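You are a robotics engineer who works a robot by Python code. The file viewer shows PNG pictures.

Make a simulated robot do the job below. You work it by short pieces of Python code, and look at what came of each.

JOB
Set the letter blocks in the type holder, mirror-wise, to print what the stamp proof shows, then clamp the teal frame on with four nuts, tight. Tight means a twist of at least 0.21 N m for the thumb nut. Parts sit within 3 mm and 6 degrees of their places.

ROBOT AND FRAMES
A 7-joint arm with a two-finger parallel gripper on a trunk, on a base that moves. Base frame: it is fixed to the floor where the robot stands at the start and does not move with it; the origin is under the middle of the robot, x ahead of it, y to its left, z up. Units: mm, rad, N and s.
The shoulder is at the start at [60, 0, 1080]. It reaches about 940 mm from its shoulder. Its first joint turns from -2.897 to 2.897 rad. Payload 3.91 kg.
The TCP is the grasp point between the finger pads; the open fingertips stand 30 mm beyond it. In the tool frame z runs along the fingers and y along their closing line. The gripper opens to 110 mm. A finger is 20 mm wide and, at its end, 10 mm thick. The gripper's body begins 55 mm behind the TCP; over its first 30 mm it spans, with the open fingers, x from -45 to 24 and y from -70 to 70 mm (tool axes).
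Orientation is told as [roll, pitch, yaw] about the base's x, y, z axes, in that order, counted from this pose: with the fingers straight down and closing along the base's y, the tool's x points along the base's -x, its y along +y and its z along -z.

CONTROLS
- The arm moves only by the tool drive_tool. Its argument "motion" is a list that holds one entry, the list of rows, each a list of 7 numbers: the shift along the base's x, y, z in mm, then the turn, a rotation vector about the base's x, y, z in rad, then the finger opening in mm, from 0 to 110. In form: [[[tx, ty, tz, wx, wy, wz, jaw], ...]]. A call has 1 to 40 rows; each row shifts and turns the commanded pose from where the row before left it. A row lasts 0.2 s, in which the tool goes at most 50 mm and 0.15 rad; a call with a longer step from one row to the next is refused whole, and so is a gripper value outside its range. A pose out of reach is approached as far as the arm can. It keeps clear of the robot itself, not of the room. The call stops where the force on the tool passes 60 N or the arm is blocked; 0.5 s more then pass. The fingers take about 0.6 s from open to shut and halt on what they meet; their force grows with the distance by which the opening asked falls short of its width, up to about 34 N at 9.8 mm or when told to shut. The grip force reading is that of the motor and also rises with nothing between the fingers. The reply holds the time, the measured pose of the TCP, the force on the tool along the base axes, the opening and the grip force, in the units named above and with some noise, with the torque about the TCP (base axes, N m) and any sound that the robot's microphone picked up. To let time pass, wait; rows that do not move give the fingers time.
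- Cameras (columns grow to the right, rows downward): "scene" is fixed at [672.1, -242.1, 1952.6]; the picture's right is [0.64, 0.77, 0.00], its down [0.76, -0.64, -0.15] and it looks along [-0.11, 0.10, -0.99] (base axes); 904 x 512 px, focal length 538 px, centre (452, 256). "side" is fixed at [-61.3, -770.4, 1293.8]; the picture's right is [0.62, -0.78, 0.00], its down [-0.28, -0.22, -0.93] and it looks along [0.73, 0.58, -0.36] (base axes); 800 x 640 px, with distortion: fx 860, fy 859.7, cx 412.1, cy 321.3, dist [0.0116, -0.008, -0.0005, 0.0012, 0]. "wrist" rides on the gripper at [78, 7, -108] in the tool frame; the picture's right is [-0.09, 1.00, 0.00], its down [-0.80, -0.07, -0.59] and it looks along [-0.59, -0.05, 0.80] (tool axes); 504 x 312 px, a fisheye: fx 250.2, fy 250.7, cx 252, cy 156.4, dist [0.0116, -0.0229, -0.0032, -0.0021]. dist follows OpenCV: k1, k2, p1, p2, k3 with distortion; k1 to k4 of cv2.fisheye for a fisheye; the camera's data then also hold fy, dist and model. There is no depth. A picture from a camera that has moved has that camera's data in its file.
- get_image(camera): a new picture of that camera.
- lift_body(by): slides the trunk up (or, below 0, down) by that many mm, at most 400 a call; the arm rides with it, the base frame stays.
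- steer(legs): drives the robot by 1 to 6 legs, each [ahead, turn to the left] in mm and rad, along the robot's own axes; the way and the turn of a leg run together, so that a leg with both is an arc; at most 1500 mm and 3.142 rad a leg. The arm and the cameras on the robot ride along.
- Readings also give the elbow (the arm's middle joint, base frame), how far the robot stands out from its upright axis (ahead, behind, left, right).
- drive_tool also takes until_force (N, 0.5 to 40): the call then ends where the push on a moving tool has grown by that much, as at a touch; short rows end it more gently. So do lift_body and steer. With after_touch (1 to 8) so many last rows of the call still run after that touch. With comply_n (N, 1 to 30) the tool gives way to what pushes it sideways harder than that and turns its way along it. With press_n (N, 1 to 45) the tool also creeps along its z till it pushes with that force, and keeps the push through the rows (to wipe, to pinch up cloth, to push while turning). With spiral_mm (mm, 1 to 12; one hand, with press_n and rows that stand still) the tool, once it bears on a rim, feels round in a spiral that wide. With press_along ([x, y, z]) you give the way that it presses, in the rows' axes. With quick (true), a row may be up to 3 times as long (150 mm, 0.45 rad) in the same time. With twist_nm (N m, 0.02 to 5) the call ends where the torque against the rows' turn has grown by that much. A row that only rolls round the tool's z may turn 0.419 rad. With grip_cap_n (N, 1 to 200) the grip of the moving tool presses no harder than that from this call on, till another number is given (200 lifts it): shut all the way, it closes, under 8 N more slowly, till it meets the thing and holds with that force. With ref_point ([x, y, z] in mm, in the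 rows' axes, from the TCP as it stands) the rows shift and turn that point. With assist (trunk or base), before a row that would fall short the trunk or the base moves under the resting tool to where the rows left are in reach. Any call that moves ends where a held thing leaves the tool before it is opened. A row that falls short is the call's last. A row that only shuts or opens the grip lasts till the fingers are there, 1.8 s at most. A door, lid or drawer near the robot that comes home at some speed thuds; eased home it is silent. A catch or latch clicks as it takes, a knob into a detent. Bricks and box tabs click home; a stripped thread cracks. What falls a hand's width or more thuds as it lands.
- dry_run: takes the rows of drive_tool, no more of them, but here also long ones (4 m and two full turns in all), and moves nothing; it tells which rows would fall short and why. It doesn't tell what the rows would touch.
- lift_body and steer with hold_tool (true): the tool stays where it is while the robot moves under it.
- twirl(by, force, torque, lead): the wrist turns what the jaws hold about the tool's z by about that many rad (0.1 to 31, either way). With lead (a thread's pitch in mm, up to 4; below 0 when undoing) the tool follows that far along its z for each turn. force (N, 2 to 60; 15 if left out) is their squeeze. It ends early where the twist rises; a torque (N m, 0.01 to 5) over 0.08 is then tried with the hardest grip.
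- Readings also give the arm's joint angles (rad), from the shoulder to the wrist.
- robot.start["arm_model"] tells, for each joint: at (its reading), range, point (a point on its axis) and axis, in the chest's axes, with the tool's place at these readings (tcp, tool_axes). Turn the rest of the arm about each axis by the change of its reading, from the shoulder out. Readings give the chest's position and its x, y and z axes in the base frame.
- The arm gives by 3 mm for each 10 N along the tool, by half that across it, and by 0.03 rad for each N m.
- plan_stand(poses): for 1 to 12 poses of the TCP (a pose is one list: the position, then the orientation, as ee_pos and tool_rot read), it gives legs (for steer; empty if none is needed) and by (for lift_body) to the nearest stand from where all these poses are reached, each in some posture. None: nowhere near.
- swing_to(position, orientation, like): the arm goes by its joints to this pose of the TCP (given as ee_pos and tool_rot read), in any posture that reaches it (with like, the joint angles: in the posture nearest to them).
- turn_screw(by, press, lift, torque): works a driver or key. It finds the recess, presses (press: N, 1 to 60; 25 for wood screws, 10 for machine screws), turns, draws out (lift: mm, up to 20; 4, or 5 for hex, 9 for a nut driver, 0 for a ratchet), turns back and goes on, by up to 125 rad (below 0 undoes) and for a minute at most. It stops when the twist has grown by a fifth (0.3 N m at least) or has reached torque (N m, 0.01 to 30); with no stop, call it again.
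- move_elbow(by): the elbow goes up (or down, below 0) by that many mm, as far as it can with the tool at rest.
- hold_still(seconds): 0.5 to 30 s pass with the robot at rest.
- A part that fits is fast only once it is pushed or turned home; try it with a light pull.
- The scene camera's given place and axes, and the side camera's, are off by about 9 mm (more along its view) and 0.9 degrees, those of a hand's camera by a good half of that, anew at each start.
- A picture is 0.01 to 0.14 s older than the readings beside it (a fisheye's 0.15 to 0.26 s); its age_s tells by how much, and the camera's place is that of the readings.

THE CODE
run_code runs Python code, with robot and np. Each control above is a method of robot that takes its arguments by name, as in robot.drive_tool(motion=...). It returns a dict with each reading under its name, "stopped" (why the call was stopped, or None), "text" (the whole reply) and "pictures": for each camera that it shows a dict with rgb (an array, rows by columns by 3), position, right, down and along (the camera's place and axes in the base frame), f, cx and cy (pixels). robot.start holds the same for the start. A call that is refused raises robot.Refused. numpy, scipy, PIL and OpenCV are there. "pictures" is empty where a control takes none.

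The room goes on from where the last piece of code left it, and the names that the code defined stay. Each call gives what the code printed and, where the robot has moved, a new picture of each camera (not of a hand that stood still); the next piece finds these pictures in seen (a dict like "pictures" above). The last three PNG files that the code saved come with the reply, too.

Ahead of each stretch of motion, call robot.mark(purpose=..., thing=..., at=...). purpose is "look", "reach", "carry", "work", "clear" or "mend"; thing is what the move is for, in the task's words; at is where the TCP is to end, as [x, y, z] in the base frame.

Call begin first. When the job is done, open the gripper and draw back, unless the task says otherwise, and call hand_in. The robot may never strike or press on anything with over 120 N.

Request:
begin()

```text
The code runs in /workdir/runs/start0.
clock: 0.0
ee_pos: [409.6, -38.2, 1197.4]
tool_rot: [0.001, -0.001, 0.001]
contact_force: [-0.2, -0.2, -0.4]
ft_torque: [0.0, -0.02, -0.02]
finger_gap: 110.0
grip_force: 0.1
joint angles: [0.284, -0.087, 0.164, 1.936, 0.014, 1.292, -0.124]
elbow: [66.9, 3.4, 1461.6]
trunk travel left (down, up): [-525.0, 85.0]
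robot x, y, heading: [-4.3, 1.8, 0.0]
stands out: [455.0, 250.0, 258.0, 258.0]
chest position: [0.1, 0.5, 1079.9]
chest axes: [[1.0, 0.0, 0.0], [0.0, 1.0, -0.0001], [0.0, 0.0001, 1.0]]
at 0 s; pictures: scene, wrist, side
```

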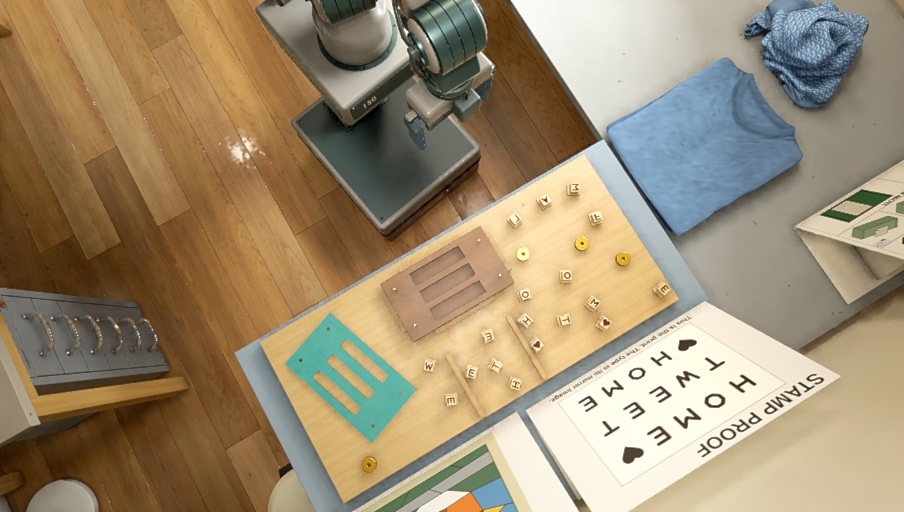

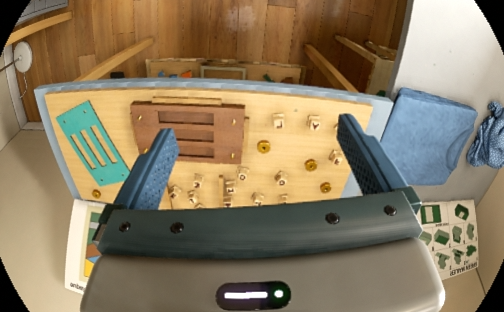

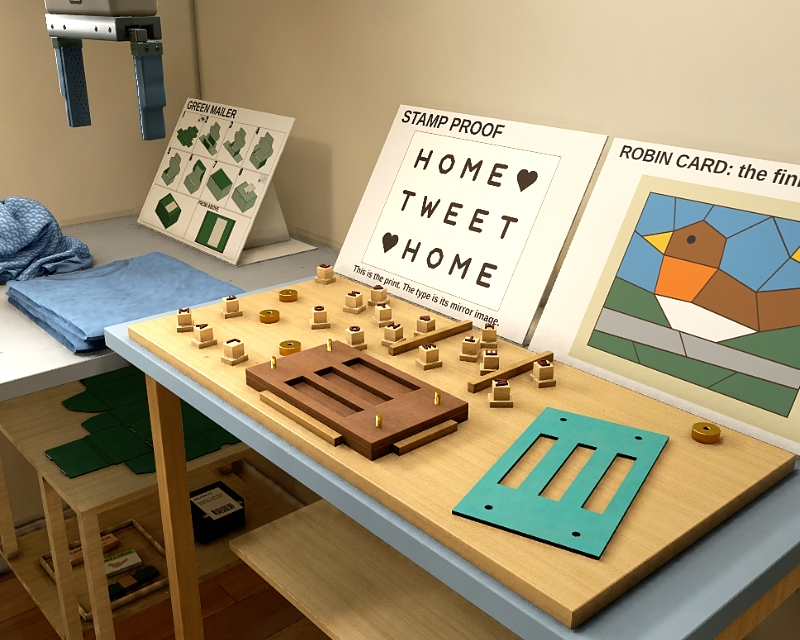

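```python
import cv2, json
from PIL import Image
print(robot.start.keys())
for k,v in robot.start.items():
    if k!='pictures': print(k, v)
P0=robot.start['pictures']
for k,p in P0.items():
    print(k,{a:(b if a!='rgb' else b.shape) for a,b in p.items()})
def up(rgb,box,s,name):
    x0,y0,x1,y1=box
    im=Image.fromarray(rgb[y0:y1,x0:x1]).resize(((x1-x0)*s,(y1-y0)*s),Image.LANCZOS); im.save(name)
up(P0['scene']['rgb'],(400,160,700,440),5,'a.png')
up(P0['side']['rgb'],(150,240,580,470),4,'b.png')
up(P0['scene']['rgb'],(250,200,560,510),4,'c.png')
```

```text
dict_keys(['stopped', 'text', 'clock', 'ee_pos', 'tool_rot', 'contact_force', 'ft_torque', 'finger_gap', 'grip_force', 'joint angles', 'elbow', 'trunk travel left (down, up)', 'robot x, y, heading', 'stands out', 'chest position', 'chest axes', 'pictures', 'arm_model'])
stopped None
text clock: 0.0
ee_pos: [409.6, -38.2, 1197.4]
tool_rot: [0.001, -0.001, 0.001]
contact_force: [-0.2, -0.2, -0.4]
ft_torque: [0.0, -0.02, -0.02]
finger_gap: 110.0
grip_force: 0.1
joint angles: [0.284, -0.087, 0.164, 1.936, 0.014, 1.292, -0.124]
elbow: [66.9, 3.4, 1461.6]
trunk travel left (down, up): [-525.0, 85.0]
robot x, y, heading: [-4.3, 1.8, 0.0]
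stands out: [455.0, 250.0, 258.0, 258.0]
chest position: [0.1, 0.5, 1079.9]
chest axes: [[1.0, 0.0, 0.0], [0.0, 1.0, -0.0001], [0.0, 0.0001, 1.0]]
clock 0.0
ee_pos [409.6, -38.2, 1197.4]
tool_rot [0.001, -0.001, 0.001]
contact_force [-0.2, -0.2, -0.4]
ft_torque [0.0, -0.02, -0.02]
finger_gap 110.0
grip_force 0.1
joint angles [0.284, -0.087, 0.164, 1.936, 0.014, 1.292, -0.124]
elbow [66.9, 3.4, 1461.6]
trunk travel left (down, up) [-525.0, 85.0]
robot x, y, heading [-4.3, 1.8, 0.0]
stands out [455.0, 250.0, 258.0, 258.0]
chest position [0.1, 0.5, 1079.9]
chest axes [[1.0, 0.0, 0.0], [0.0, 1.0, -0.0001], [0.0, 0.0001, 1.0]]
arm_model {'at': [0.28519, -0.08692, 0.16458, 1.93592, 0.01466, 1.29119, -0.12462], 'range': [[-2.86234, 2.86234], [-1.46608, 2.05949], [-2.56563, 2.56563], [0.03491, 2.56563], [-2.86234, 2.86234], [-2.00713, 2.00713], [-3.00197, 3.00197]], 'point': [[60.0, -0.1, -159.9], [60.0, -0.1, 0.1], [50.5, 2.7, 113.6], [65.7, 4.7, 381.9], [183.0, -9.5, 387.3], [409.9, -38.1, 321.7], [409.9, -38.1, 251.7]], 'axis': [[0.0, 0.0001, -1.0], [0.2813, 0.9596, 0.0001], [-0.0833, 0.0243, 0.9962], [0.1209, 0.9926, -0.0141], [0.9537, -0.1201, -0.2758], [0.1249, 0.9922, 0.0], [0.0001, -0.0001, -1.0]], 'slides': [False, False, False, False, False, False, False], 'tcp': [410.0, -38.1, 116.7], 'tool_axes': [[-1.0, 0.0006, -0.0001], [0.0006, 1.0, -0.0001], [0.0001, -0.0001, -1.0]]}
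scene {'position': array([ 672.1, -242.1, 1952.6]), 'right': array([0.6433, 0.7656, 0.    ]), 'down': array([ 0.7571, -0.6361, -0.1488]), 'along': array([-0.1139,  0.0957, -0.9889]), 'f': 538.4, 'cx': 452.0, 'cy': 256.0, 'age_s': 0.044, 'rgb': (512, 904, 3)}
wrist {'position': array([ 332.3,  -31.3, 1304.2]), 'right': array([ 0.0898,  0.996 , -0.0015]), 'down': array([ 0.8007, -0.0713,  0.5948]), 'along': array([ 0.5922, -0.0546, -0.8038]), 'f': 250.2, 'cx': 252.0, 'cy': 156.4, 'fy': 250.7, 'dist': array([ 0.0116, -0.0229, -0.0032, -0.0021]), 'model': 'fisheye', 'age_s': 0.241, 'rgb': (312, 504, 3)}
side {'position': array([ -61.3, -770.4, 1293.8]), 'right': array([ 0.624 , -0.7814,  0.    ]), 'down': array([-0.281 , -0.2244, -0.9331]), 'along': array([ 0.7292,  0.5823, -0.3596]), 'f': 860.0, 'cx': 412.1, 'cy': 321.3, 'fy': 859.7, 'dist': array([ 0.0116, -0.008 , -0.0005,  0.0012,  0.    ]), 'model': 'radial', 'age_s': 0.057, 'rgb': (640, 800, 3)}
at 0 s; pictures: a.png, b.png, c.png
```

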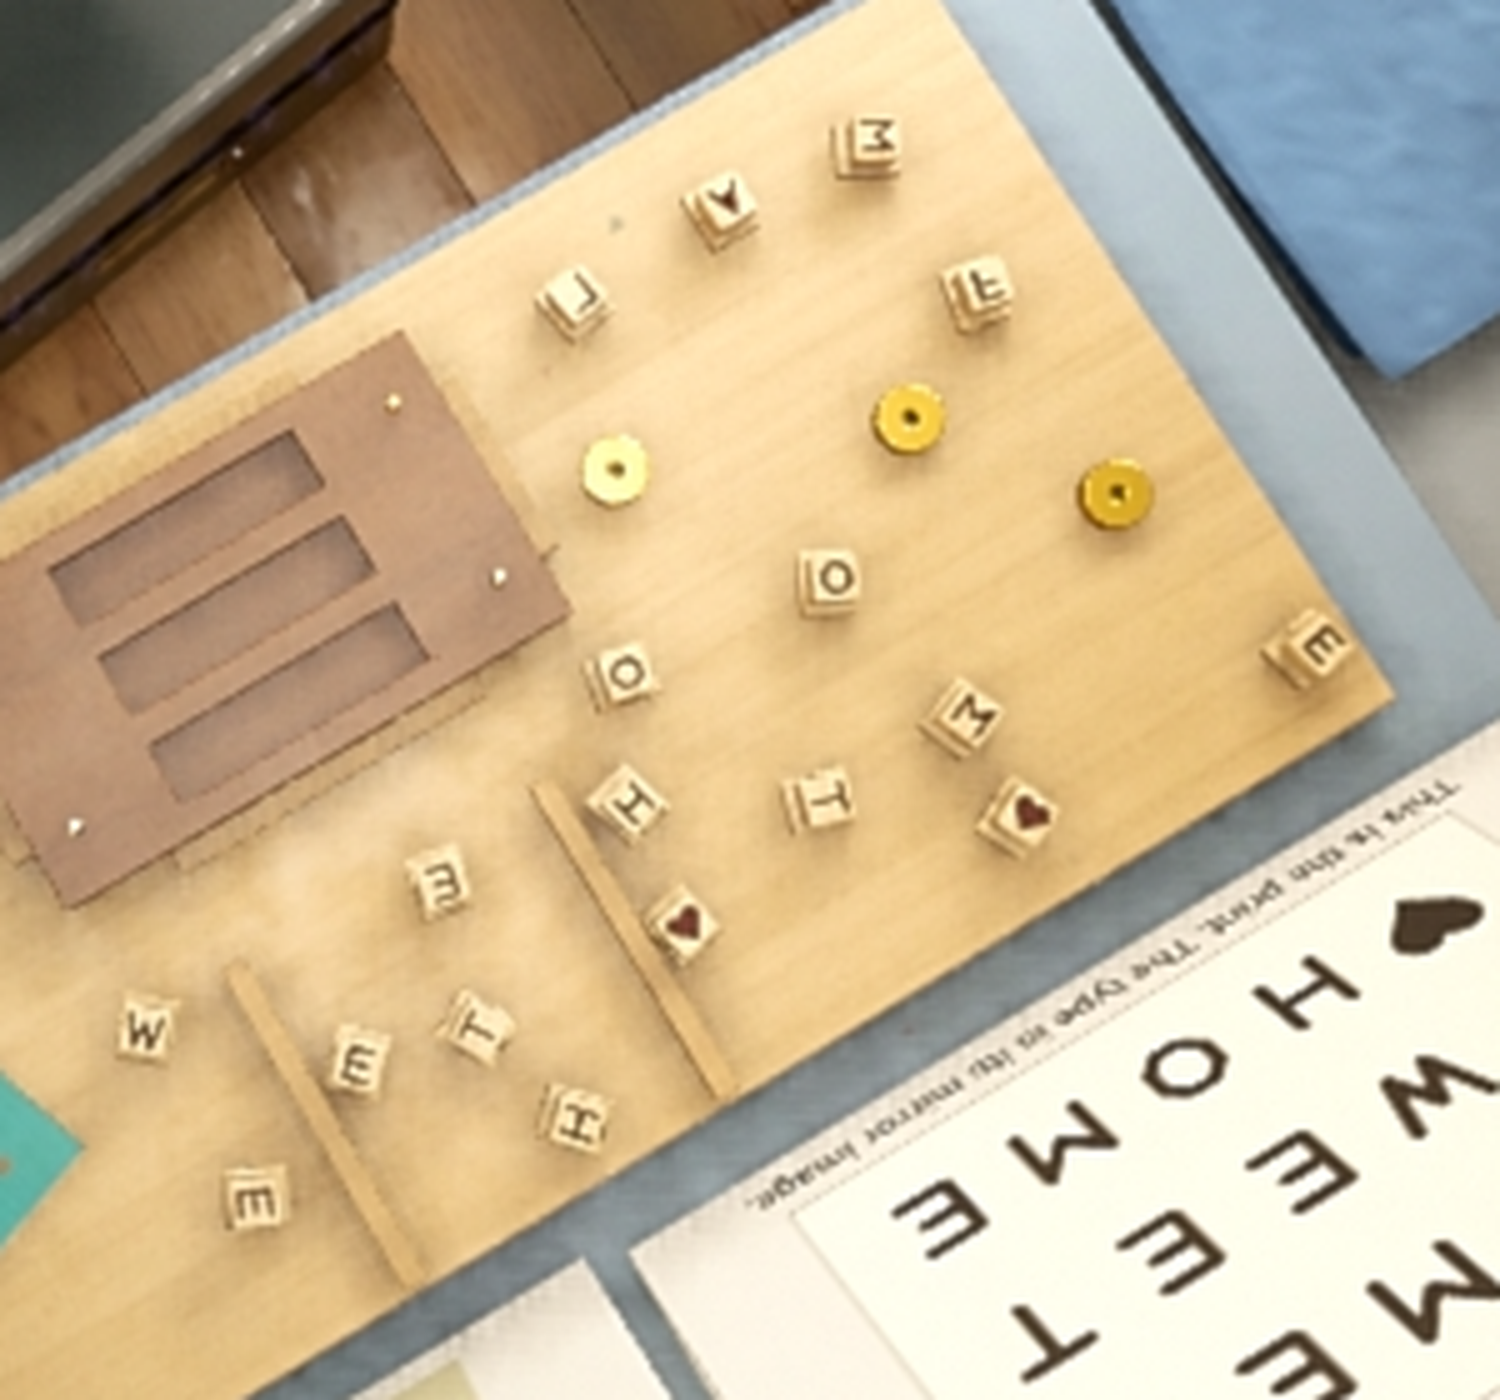

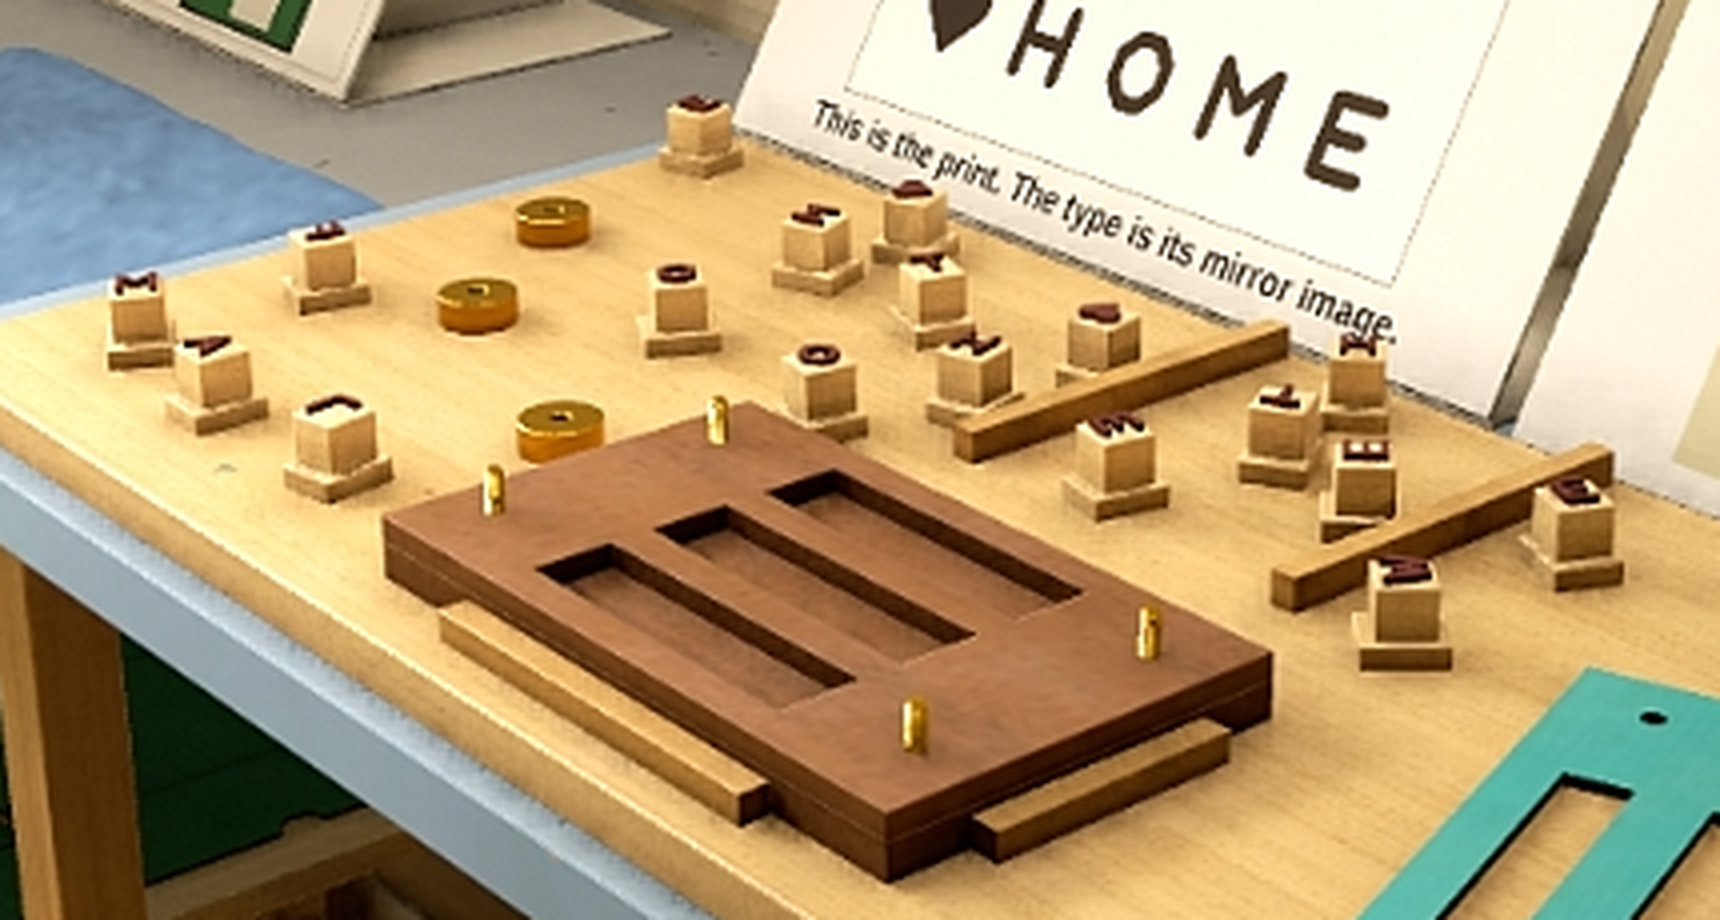

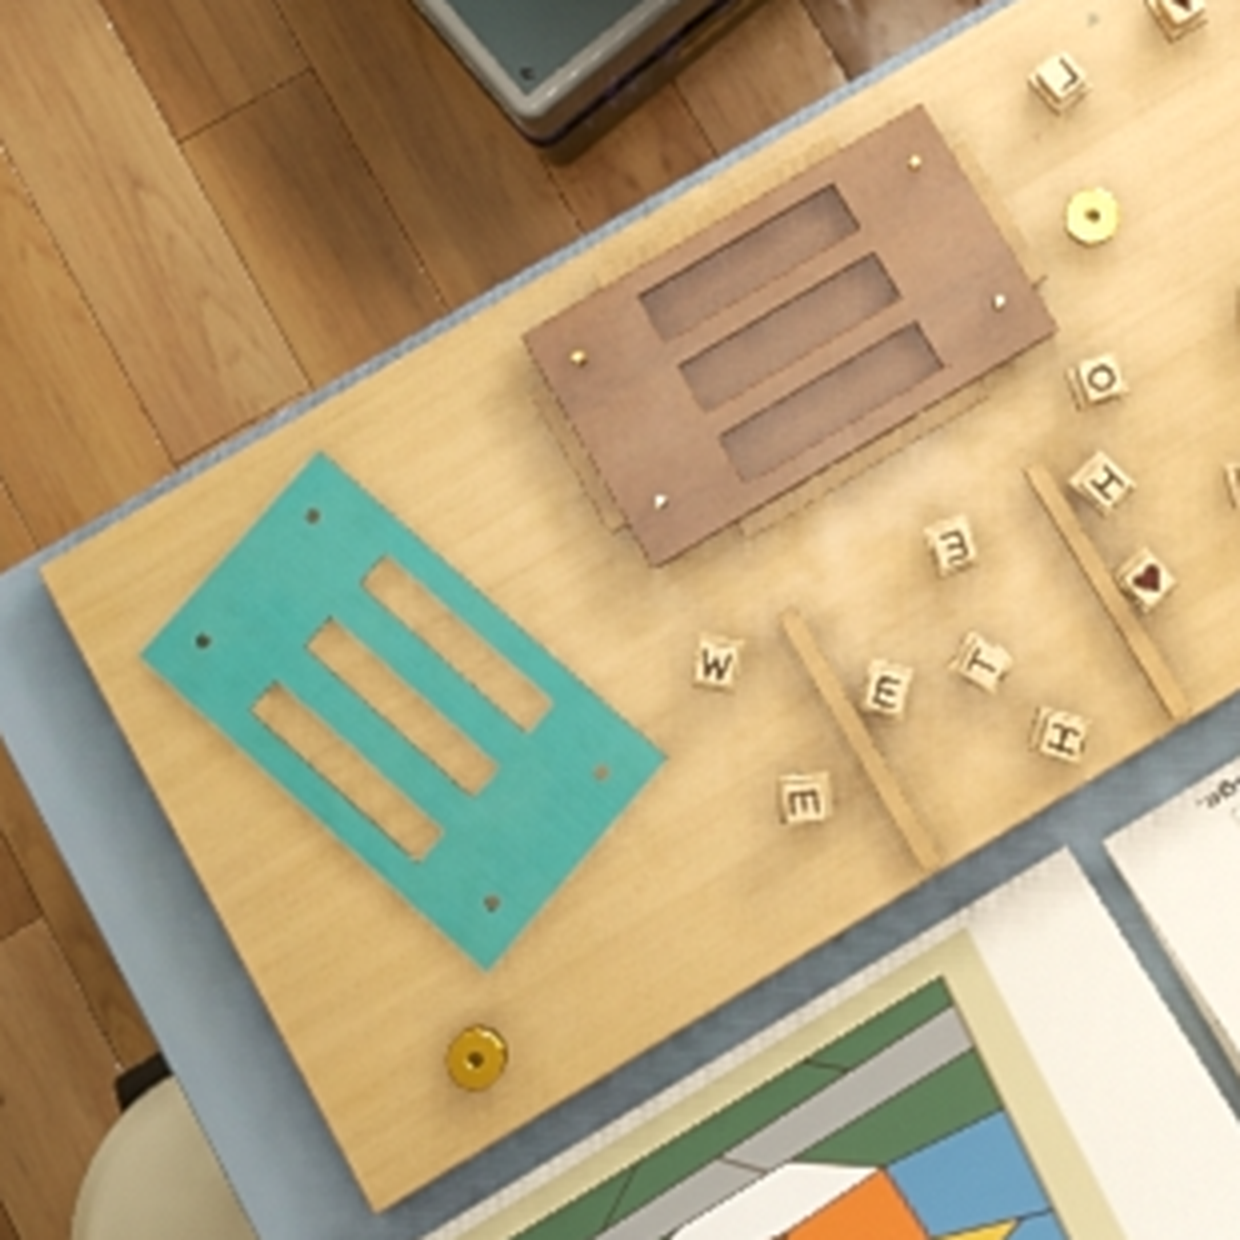

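```python
from scipy.spatial.transform import Rotation as Rot
from scipy.optimize import least_squares
np.set_printoptions(precision=2,suppress=True,linewidth=160)
def camR(c): 
    M=np.array([c['right'],c['down'],c['along']],float)
    u,s,vt=np.linalg.svd(M); return u@vt
def proj(c,P):
    P=np.atleast_2d(np.array(P,float)); q=(P-c['position'])@camR(c).T
    x=q[:,0]/q[:,2]; y=q[:,1]/q[:,2]; m=c.get('model'); fy=c.get('fy',c['f'])
    if m=='fisheye':
        k=c['dist']; rr=np.hypot(q[:,0],q[:,1])+1e-12; th=np.arctan2(rr,q[:,2])
        td=th*(1+k[0]*th**2+k[1]*th**4+k[2]*th**6+k[3]*th**8); x=q[:,0]/rr*td; y=q[:,1]/rr*td
    elif m=='radial':
        k1,k2,p1,p2,k3=c['dist']; r2=x*x+y*y; d=1+k1*r2+k2*r2**2+k3*r2**3
        x,y=x*d+2*p1*x*y+p2*(r2+2*x*x), y*d+p1*(r2+2*y*y)+2*p2*x*y
    return np.stack([c['f']*x+c['cx'],fy*y+c['cy']],1)
def ray(c,uv):
    uv=np.atleast_2d(np.array(uv,float)); fy=c.get('fy',c['f']); m=c.get('model')
    K=np.array([[c['f'],0,c['cx']],[0,fy,c['cy']],[0,0,1]])
    if m=='fisheye': n=cv2.fisheye.undistortPoints(uv[:,None,:].copy(),K,np.array(c['dist']))[:,0]
    elif m=='radial': n=cv2.undistortPoints(uv[:,None,:].copy(),K,np.array(c['dist']))[:,0]
    else: n=(uv-[c['cx'],c['cy']])/c['f']
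    d=np.c_[n,np.ones(len(n))]@camR(c); return d/np.linalg.norm(d,axis=1)[:,None]
def onz(c,uv,z):
    d=ray(c,uv); return c['position']+d*((z-c['position'][2])/d[:,2])[:,None]
def tri(obs):
    A=np.zeros((3,3));b=np.zeros(3)
    for c,uv in obs:
        d=ray(c,uv)[0]; M=np.eye(3)-np.outer(d,d); A+=M;b+=M@c['position']
    p=np.linalg.solve(A,b); return p,[ (proj(c,p)[0]-uv) for c,uv in obs]
def grab(cam,n=6):
    ps=[robot.get_image(camera=cam) for i in range(n)]
    ps=[p['pictures'][cam] for p in ps]
    c=dict(ps[-1]); c['rgb']=np.mean([p['rgb'].astype(float) for p in ps],0).round().astype(np.uint8)
    for k in ['position','right','down','along']: c[k]=np.mean([p[k] for p in ps],0)
    return c
r=robot.get_image(camera='scene'); print(r.keys(), r['text'])
S0=grab('scene',10); D0=grab('side',10); W0=grab('wrist',10)
for nm,a,b in [('studA',(400+394/5-.5,160+401/5-.5),(150+494/4-.5,240+468/4-.5)),('cornerA',(400+401/5-.5,160+329/5-.5),(150+384/4-.5,240+518/4-.5)),('cornerB',(250+524/4-.5,200+339/4-.5),(150+888/4-.5,240+813/4-.5)),('cornerC',(250+654/4-.5,200+567/4-.5),(150+1272/4-.5,240+653/4-.5)),('cornerD',(400+571/5-.5,160+608/5-.5),(150+751/4-.5,240+401/4-.5)),('nut',(400+1117/5-.5,160+492/5-.5),(150+553/4-.5,240+208/4-.5))]:
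    print(nm,tri([(S0,np.array(a)),(D0,np.array(b))]))
up(W0['rgb'],(20,70,400,220),4,'a.png')
up(D0['rgb'],(420,350,800,640),4,'b.png')
```

```text
dict_keys(['stopped', 'text', 'taken', 'pictures']) taken
studA (array([556.24, -75.73, 896.44]), [array([ 0.2 , -1.96]), array([3.4 , 0.44])])
cornerA (array([533.86, -52.08, 881.72]), [array([ 0.16, -1.92]), array([3.38, 0.48])])
cornerB (array([ 496.99, -280.42,  880.19]), [array([ 0.5 , -2.57]), array([5.34, 0.3 ])])
cornerC (array([ 626.6 , -302.62,  880.48]), [array([ 0.58, -2.14]), array([4.02, 0.01])])
cornerD (array([664.67, -74.3 , 882.55]), [array([ 0.25, -1.64]), array([2.63, 0.24])])
nut (array([771.21, 127.17, 874.32]), [array([ 0.19, -1.62]), array([2.22, 0.31])])
at 0 s; pictures: a.png, b.png
```

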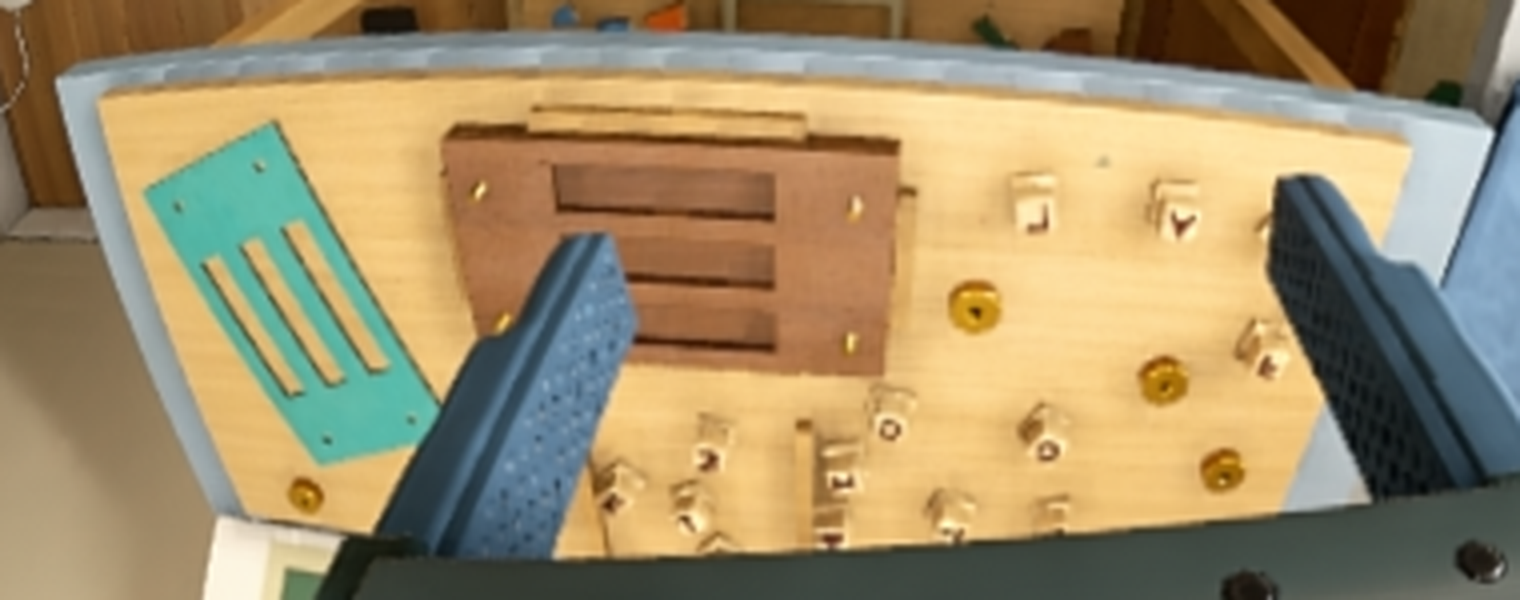

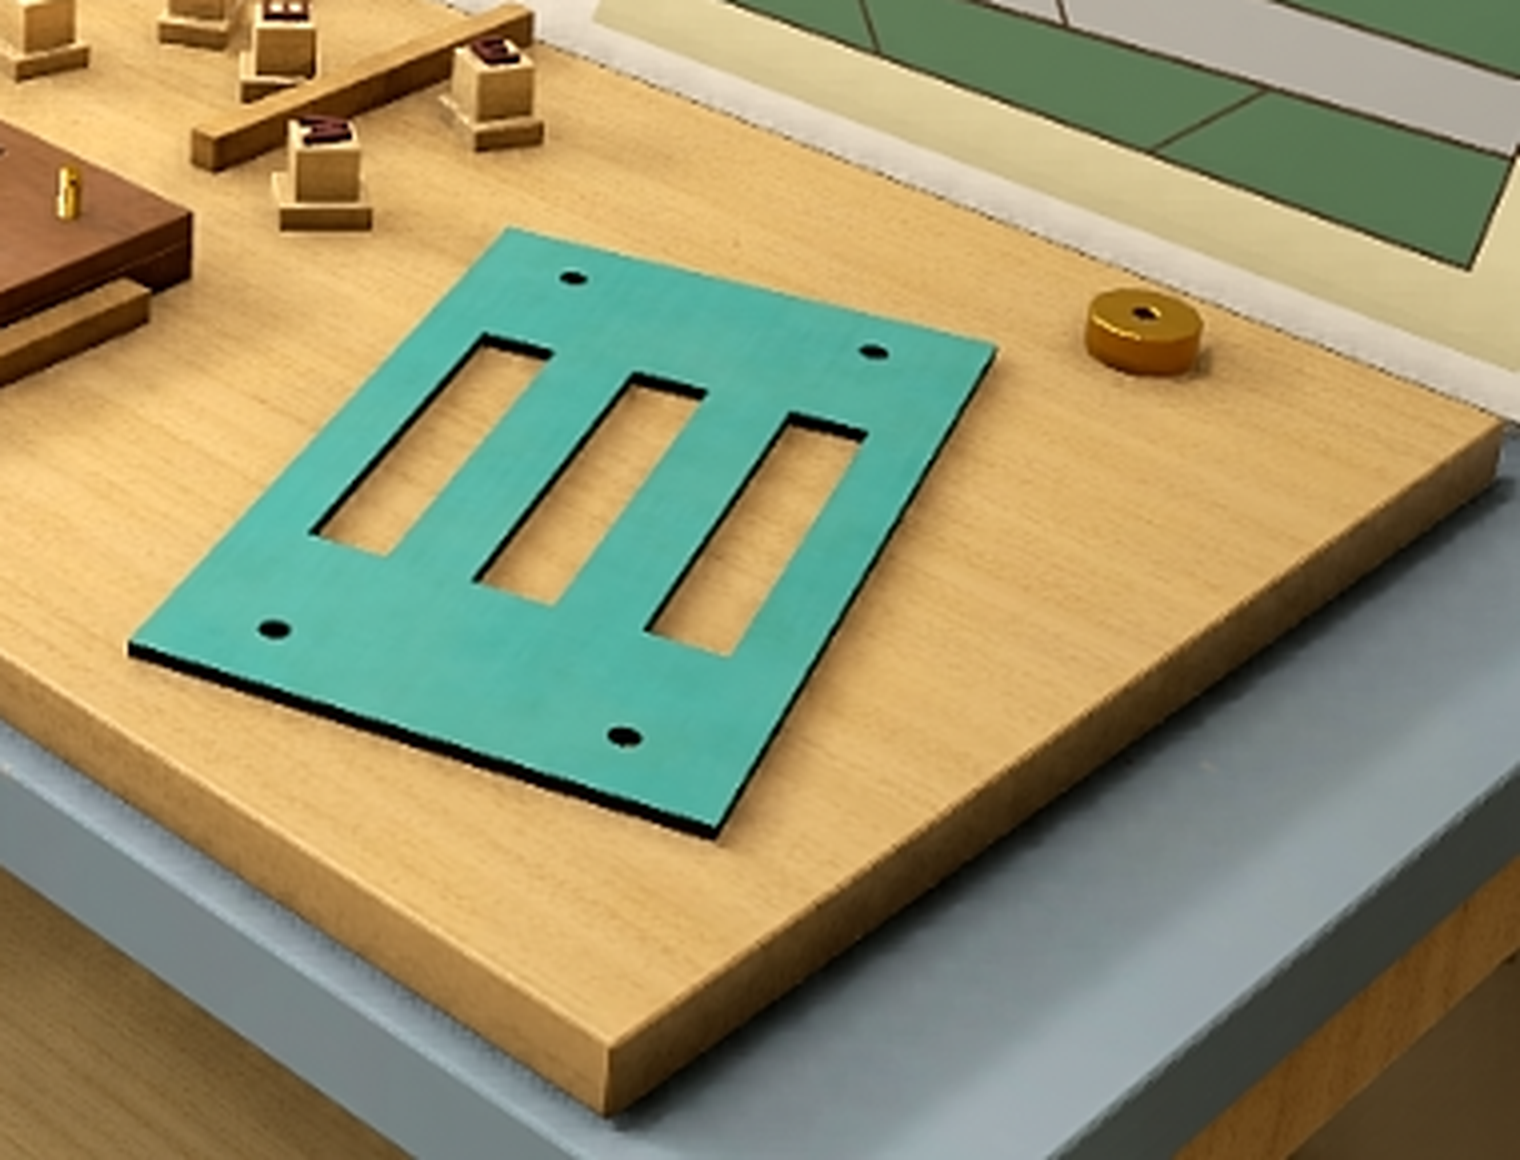

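```python
def px(o,s,u,v): return np.array([o[0]+u/s-.5,o[1]+v/s-.5])
sa=lambda u,v:px((400,160),5,u,v); sc=lambda u,v:px((250,200),4,u,v)
db=lambda u,v:px((150,240),4,u,v); d2=lambda u,v:px((420,350),4,u,v); wa=lambda u,v:px((20,70),4,u,v)
pts={ # name:(level, scene, side, wrist)
'hA':('h',sa(401,329),db(384,518),wa(900,156)),'hB':('h',sc(524,339),db(888,813),wa(443,141)),
'hC':('h',sc(654,567),db(1272,653),None),'hD':('h',sa(571,608),db(751,401),wa(884,375)),
's1a':('h',sa(292,428),db(535,568),wa(775,173)),'s1b':('h',sa(325,482),db(612,544),wa(775,221)),'s1c':('h',sc(667,343),db(857,679),wa(557,211)),'s1d':('h',sa(48,569),None,wa(551,164)),
's2a':('h',sa(344,514),db(654,529),None),'s2b':('h',sa(377,568),db(726,506),wa(775,291)),'s2c':('h',sc(707,412),db(978,633),None),
's3a':('h',sa(397,601),db(765,492),None),'s3b':('h',sa(431,657),db(836,469),wa(775,353)),'s3c':('h',sc(749,483),db(1085,592),None),
'f1':('f',sc(321,451),d2(128,642),wa(272,123)),'f2':('f',sc(667,758),d2(507,227),None),'f3':('f',sc(487,971),d2(997,346),wa(322,466)),'f4':('f',sc(140,655),d2(716,826),wa(144,190)),
'o1':('f',sc(313,516),d2(274,629),wa(259,166)),'o2':('f',sc(601,773),d2(573,277),wa(412,420)),'o3':('f',sc(491,903),d2(873,351),wa(327,440)),'o4':('f',sc(202,641),d2(624,736),wa(179,206)),
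'w1a':('f',sc(386,555),d2(307,535),None),'w1b':('f',sc(553,705),d2(483,333),None),'w1c':('f',sc(529,733),d2(556,351),None),'w1d':('f',sc(360,581),d2(386,556),None),
'w3a':('f',sc(276,680),d2(643,632),None),'w3b':('f',sc(445,833),d2(791,411),None),'w3c':('f',sc(420,862),d2(871,430),None),'w3d':('f',sc(249,708),d2(733,657),None),
'b1':('b',sc(41,568),d2(610,1046),wa(98,99)),'b2':('b',sc(381,1213),d2(1503,417),None),'b3':('b',np.array([585.,153.5]),np.array([127.5,326.]),wa(1410,150)),
'n1':('n',sa(616,469),db(562,415),wa(975,313)),'n2':('n',sa(910,417),db(478,289),wa(1166,386)),'n3':('n',sa(1117,492),db(553,208),wa(1223,474)),'n4':('n',sc(475,1059),d2(1145,313),wa(305,497)),
}
def adj(c,d):
    c2=dict(c); Rm=Rot.from_rotvec(d[3:6]).as_matrix(); M=camR(c)@Rm.T
    c2['position']=c['position']+d[:3]; c2['right'],c2['down'],c2['along']=M; return c2
names=list(pts); lev={'h':0,'f':1,'b':2,'n':3}
x0=np.r_[np.zeros(18),[881,865,861,874],np.ravel([onz(S0,pts[n][1],875)[0,:2] for n in names])]
def res(x):
    cs=[adj(S0,x[0:6]),adj(D0,x[6:12]),adj(W0,x[12:18])]; out=[]
    for i,n in enumerate(names):
        P=np.r_[x[22+2*i:24+2*i],x[18+lev[pts[n][0]]]]
        for c,uv in zip(cs,pts[n][1:]):
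            if uv is not None: out+=list((proj(c,P)[0]-uv)/0.4)
    sg=np.r_[[6]*3,[.01]*3,[6]*3,[.01]*3,[3]*3,[.005]*3]
    return np.r_[out,x[:18]/sg]
sol=least_squares(res,x0,loss='soft_l1',x_scale='jac'); x=sol.x
print(x[:18].reshape(3,6)*[1,1,1,57.3,57.3,57.3], x[18:22], np.std(sol.fun)*.4)
Q={n:np.r_[x[22+2*i:24+2*i],x[18+lev[pts[n][0]]]] for i,n in enumerate(names)}
S1,D1,W1=adj(S0,x[0:6]),adj(D0,x[6:12]),adj(W0,x[12:18])
hc=np.mean([Q[k] for k in ['hA','hB','hC','hD']],0); v=Q['hA']-Q['hB']+Q['hD']-Q['hC']; ha=np.arctan2(v[1],v[0])-np.pi/2
Rz=lambda a:Rot.from_euler('z',a).as_matrix()
print('holder',hc,np.degrees(ha))
for n in names:
    if pts[n][0]=='h': print(n,Rz(-ha)@(Q[n]-hc))
fc=np.mean([Q[k] for k in ['f1','f2','f3','f4']],0); v=Q['f2']-Q['f1']+Q['f3']-Q['f4']; fa=np.arctan2(v[1],v[0])-np.pi/2
print('frame',fc,np.degrees(fa))
for n in names:
    if pts[n][0]=='f': print(n,Rz(-fa)@(Q[n]-fc))
for n in names:
    if pts[n][0] in 'bn': print(n,Q[n])
up(D0['rgb'],(450,310,570,420),12,'a.png')
up(D0['rgb'],(20,0,200,160),6,'b.png')
up(D0['rgb'],(340,90,620,350),4,'c.png')
```

```text
[[  1.55   2.27  -8.07  -0.6    0.21  -0.18]
 [  3.06 -12.45   0.05  -0.41   0.05  -0.03]
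 [ -1.13   0.85   1.3    0.16  -0.16  -0.19]] [876.66 860.65 855.2  868.05] 0.26797643074311783
holder [ 581.18 -189.33  876.66] -9.602840556449411
hA [-66.23 116.07   0.  ]
hB [ -65.89 -115.14    0.  ]
hC [  65.89 -116.28    0.  ]
hD [ 66.23 115.35   0.  ]
s1a [-53.3   57.35   0.  ]
s1b [-27.26  57.09   0.  ]
s1c [-27.21 -55.24   0.  ]
s1d [-54.16 -55.95   0.  ]
s2a [-12.49  57.13   0.  ]
s2b [13.3 56.9  0. ]
s2c [ 14.03 -55.63   0.  ]
s3a [27.93 57.25  0.  ]
s3b [54.33 56.73  0.  ]
s3c [ 53.82 -55.33   0.  ]
frame [ 597.67 -454.29  860.65] -80.69966603647433
f1 [ -66.76 -116.04    0.  ]
f2 [-66.84 115.8    0.  ]
f3 [ 66.84 115.93   0.  ]
f4 [  66.76 -115.7     0.  ]
o1 [-40.61 -96.01   0.  ]
o2 [-40.56  96.41   0.  ]
o3 [40.45 96.36  0.  ]
o4 [ 40.5  -95.85   0.  ]
w1a [-50.31 -56.13   0.  ]
w1b [-50.29  55.69   0.  ]
w1c [-30.84  56.26   0.  ]
w1d [-30.88 -55.83   0.  ]
w3a [ 31.   -55.88   0.  ]
w3b [30.87 56.43  0.  ]
w3c [50.47 56.9   0.  ]
w3d [ 51.26 -55.61   0.  ]
b1 [ 427.71 -551.69  855.2 ]
b2 [ 777.23 -611.95  855.2 ]
b3 [558.53 206.82 855.2 ]
n1 [634.59 -34.06 868.05]
n2 [695.27  70.98 868.05]
n3 [771.47 113.14 868.05]
n4 [ 749.96 -529.17  868.05]
at 0 s; pictures: a.png, b.png, c.png
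```

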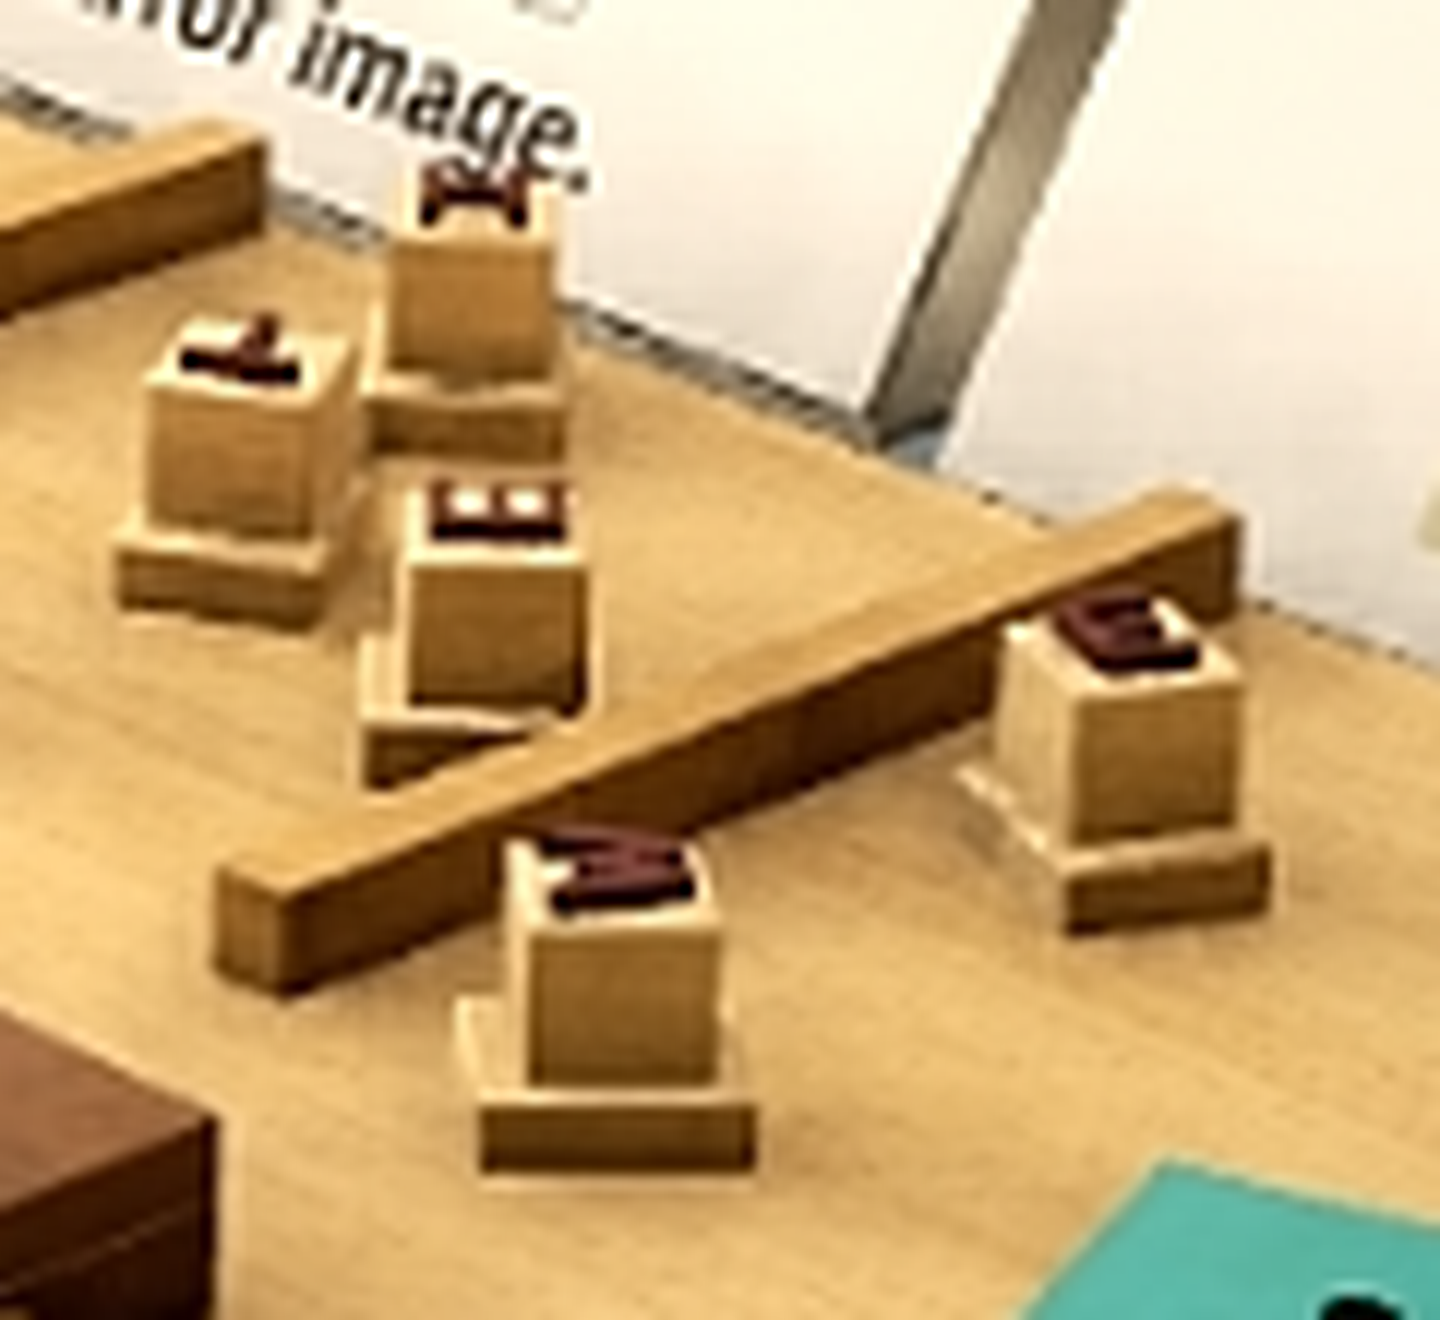

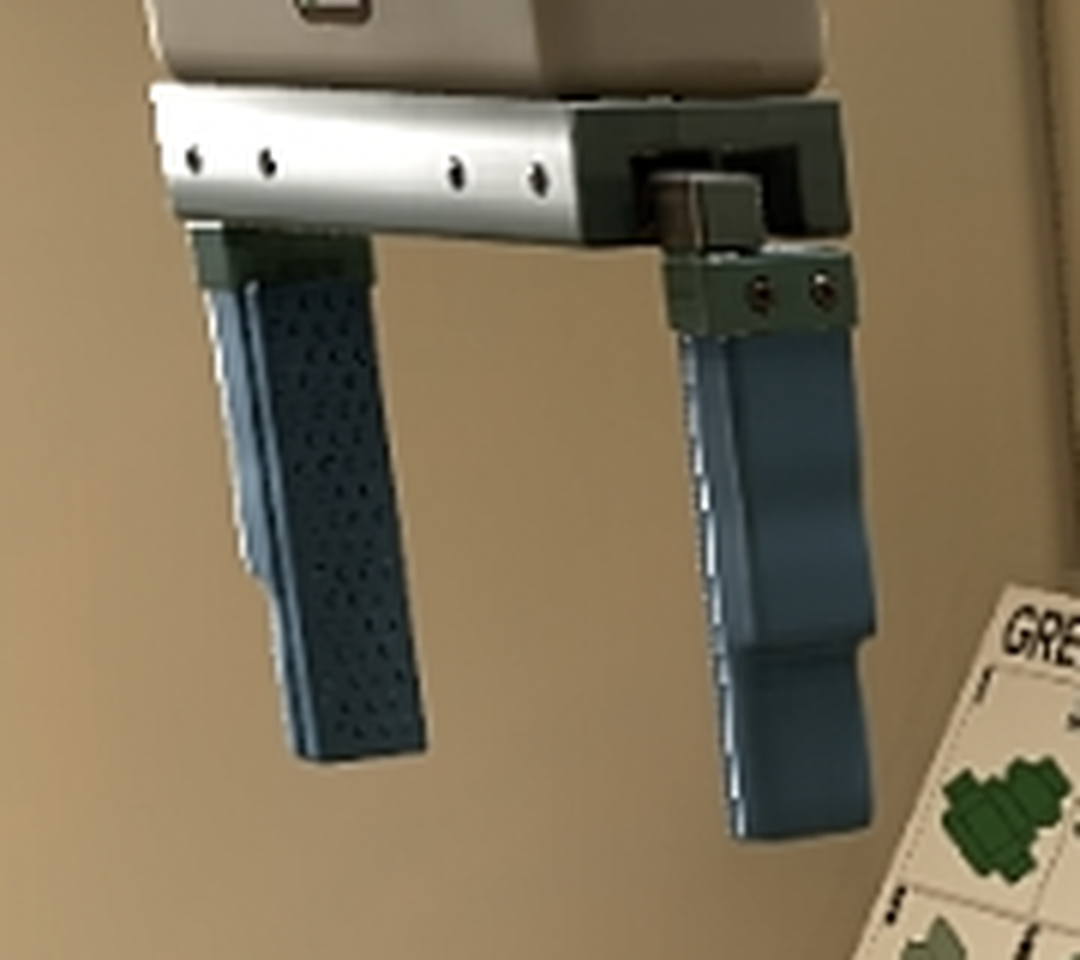

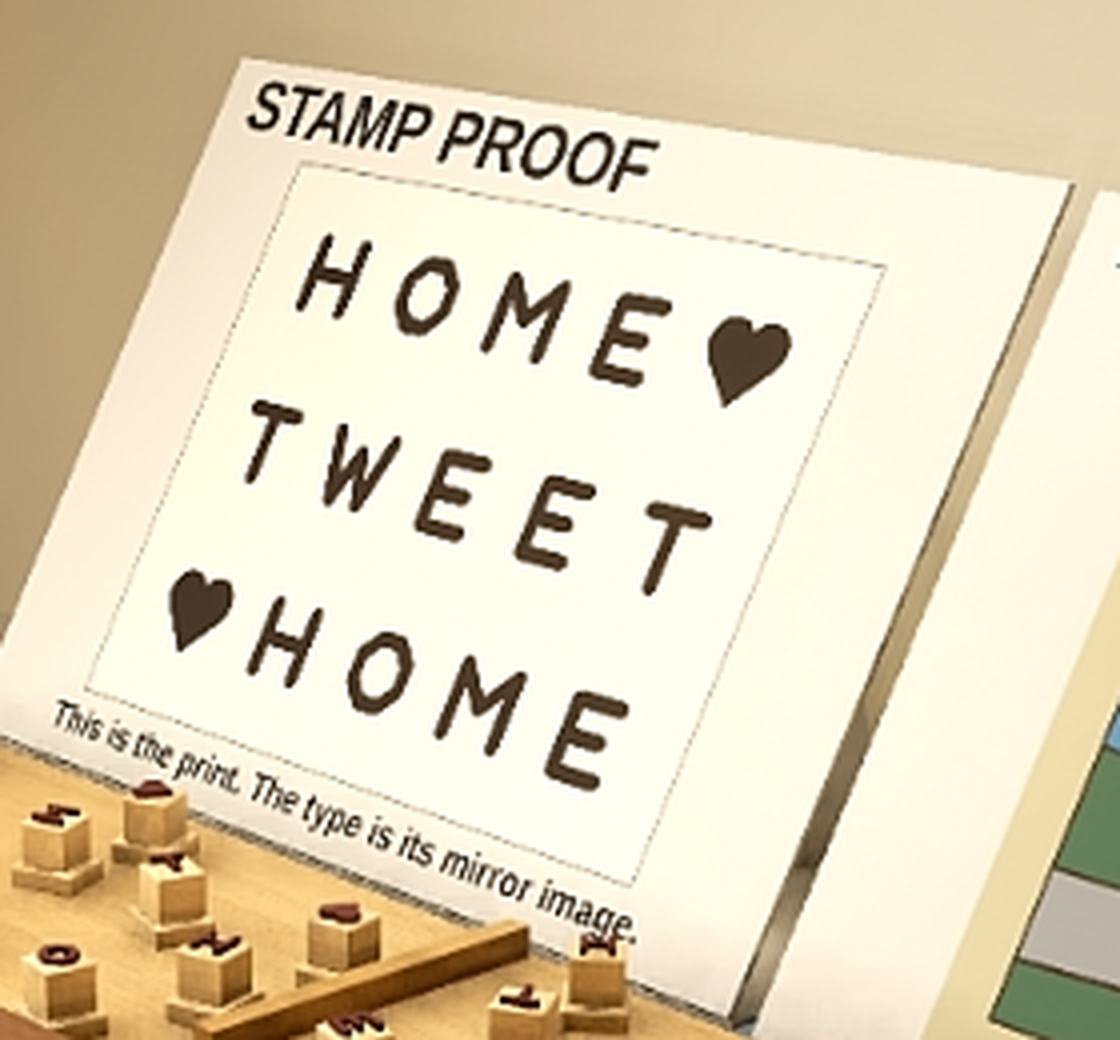

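```python
def ortho(c,ctr,z,w,h,s,yaw=0.):
    # picture: up = +x (turned by yaw), left = +y
    u,v=np.meshgrid((np.arange(int(w*s))+.5)/s-w/2,(np.arange(int(h*s))+.5)/s-h/2)
    L=np.stack([-v,-u,0*u],-1).reshape(-1,3)@Rz(yaw).T+[ctr[0],ctr[1],z]
    m=proj(c,L).reshape(u.shape+(2,)).astype(np.float32)
    return cv2.remap(c['rgb'],m[...,0],m[...,1],cv2.INTER_CUBIC)
B0={'M1':(877,136),'A':(727,199),'L':(577,294),'F':(985,285),'O1':(835,577),'O2':(626,672),'E1':(1323,645),'M2':(972,712),'T1':(826,797),'V1':(1031,816),'H1':(634,802),'V2':(685,925),'E2':(441,882),'T2':(480,1028),'H2':(580,1121),'E3':(358,1064),'W':(144,1030),'E4':(255,1201)}
Bp={k:onz(S1,sa(*v),879)[0] for k,v in B0.items()}
tiles=[]
for k,p in Bp.items():
    t=ortho(S1,p,879,50,50,5).copy(); cv2.putText(t,k,(3,20),0,.7,(0,0,255),2); tiles.append(t); print(k,p)
Image.fromarray(np.vstack([np.hstack(tiles[i:i+6]) for i in range(0,18,6)])).save('a.png')
Image.fromarray(ortho(S1,(680,-190),870,900,560,2)).save('b.png')
```

```text
M1 [600.36 134.99 879.  ]
A [580.57  71.11 879.  ]
L [570.84  -1.11 879.  ]
F [674.45 126.56 879.  ]
O1 [723.47   1.3  879.  ]
O2 [698.24 -86.88 879.  ]
E1 [867.9  129.92 879.  ]
M2 [798.08   6.6  879.  ]
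T1 [785.76 -59.49 879.  ]
V1 [843.03  -3.26 879.  ]
H1 [ 738.61 -118.22  879.  ]
V2 [ 787.22 -134.56  879.  ]
E2 [ 713.24 -196.35  879.  ]
T2 [ 765.47 -221.41  879.  ]
H2 [ 817.02 -215.01  879.  ]
E3 [ 745.33 -266.47  879.  ]
W [ 681.84 -321.59  879.  ]
E4 [ 759.04 -330.34  879.  ]
at 0 s; pictures: a.png, b.png
```

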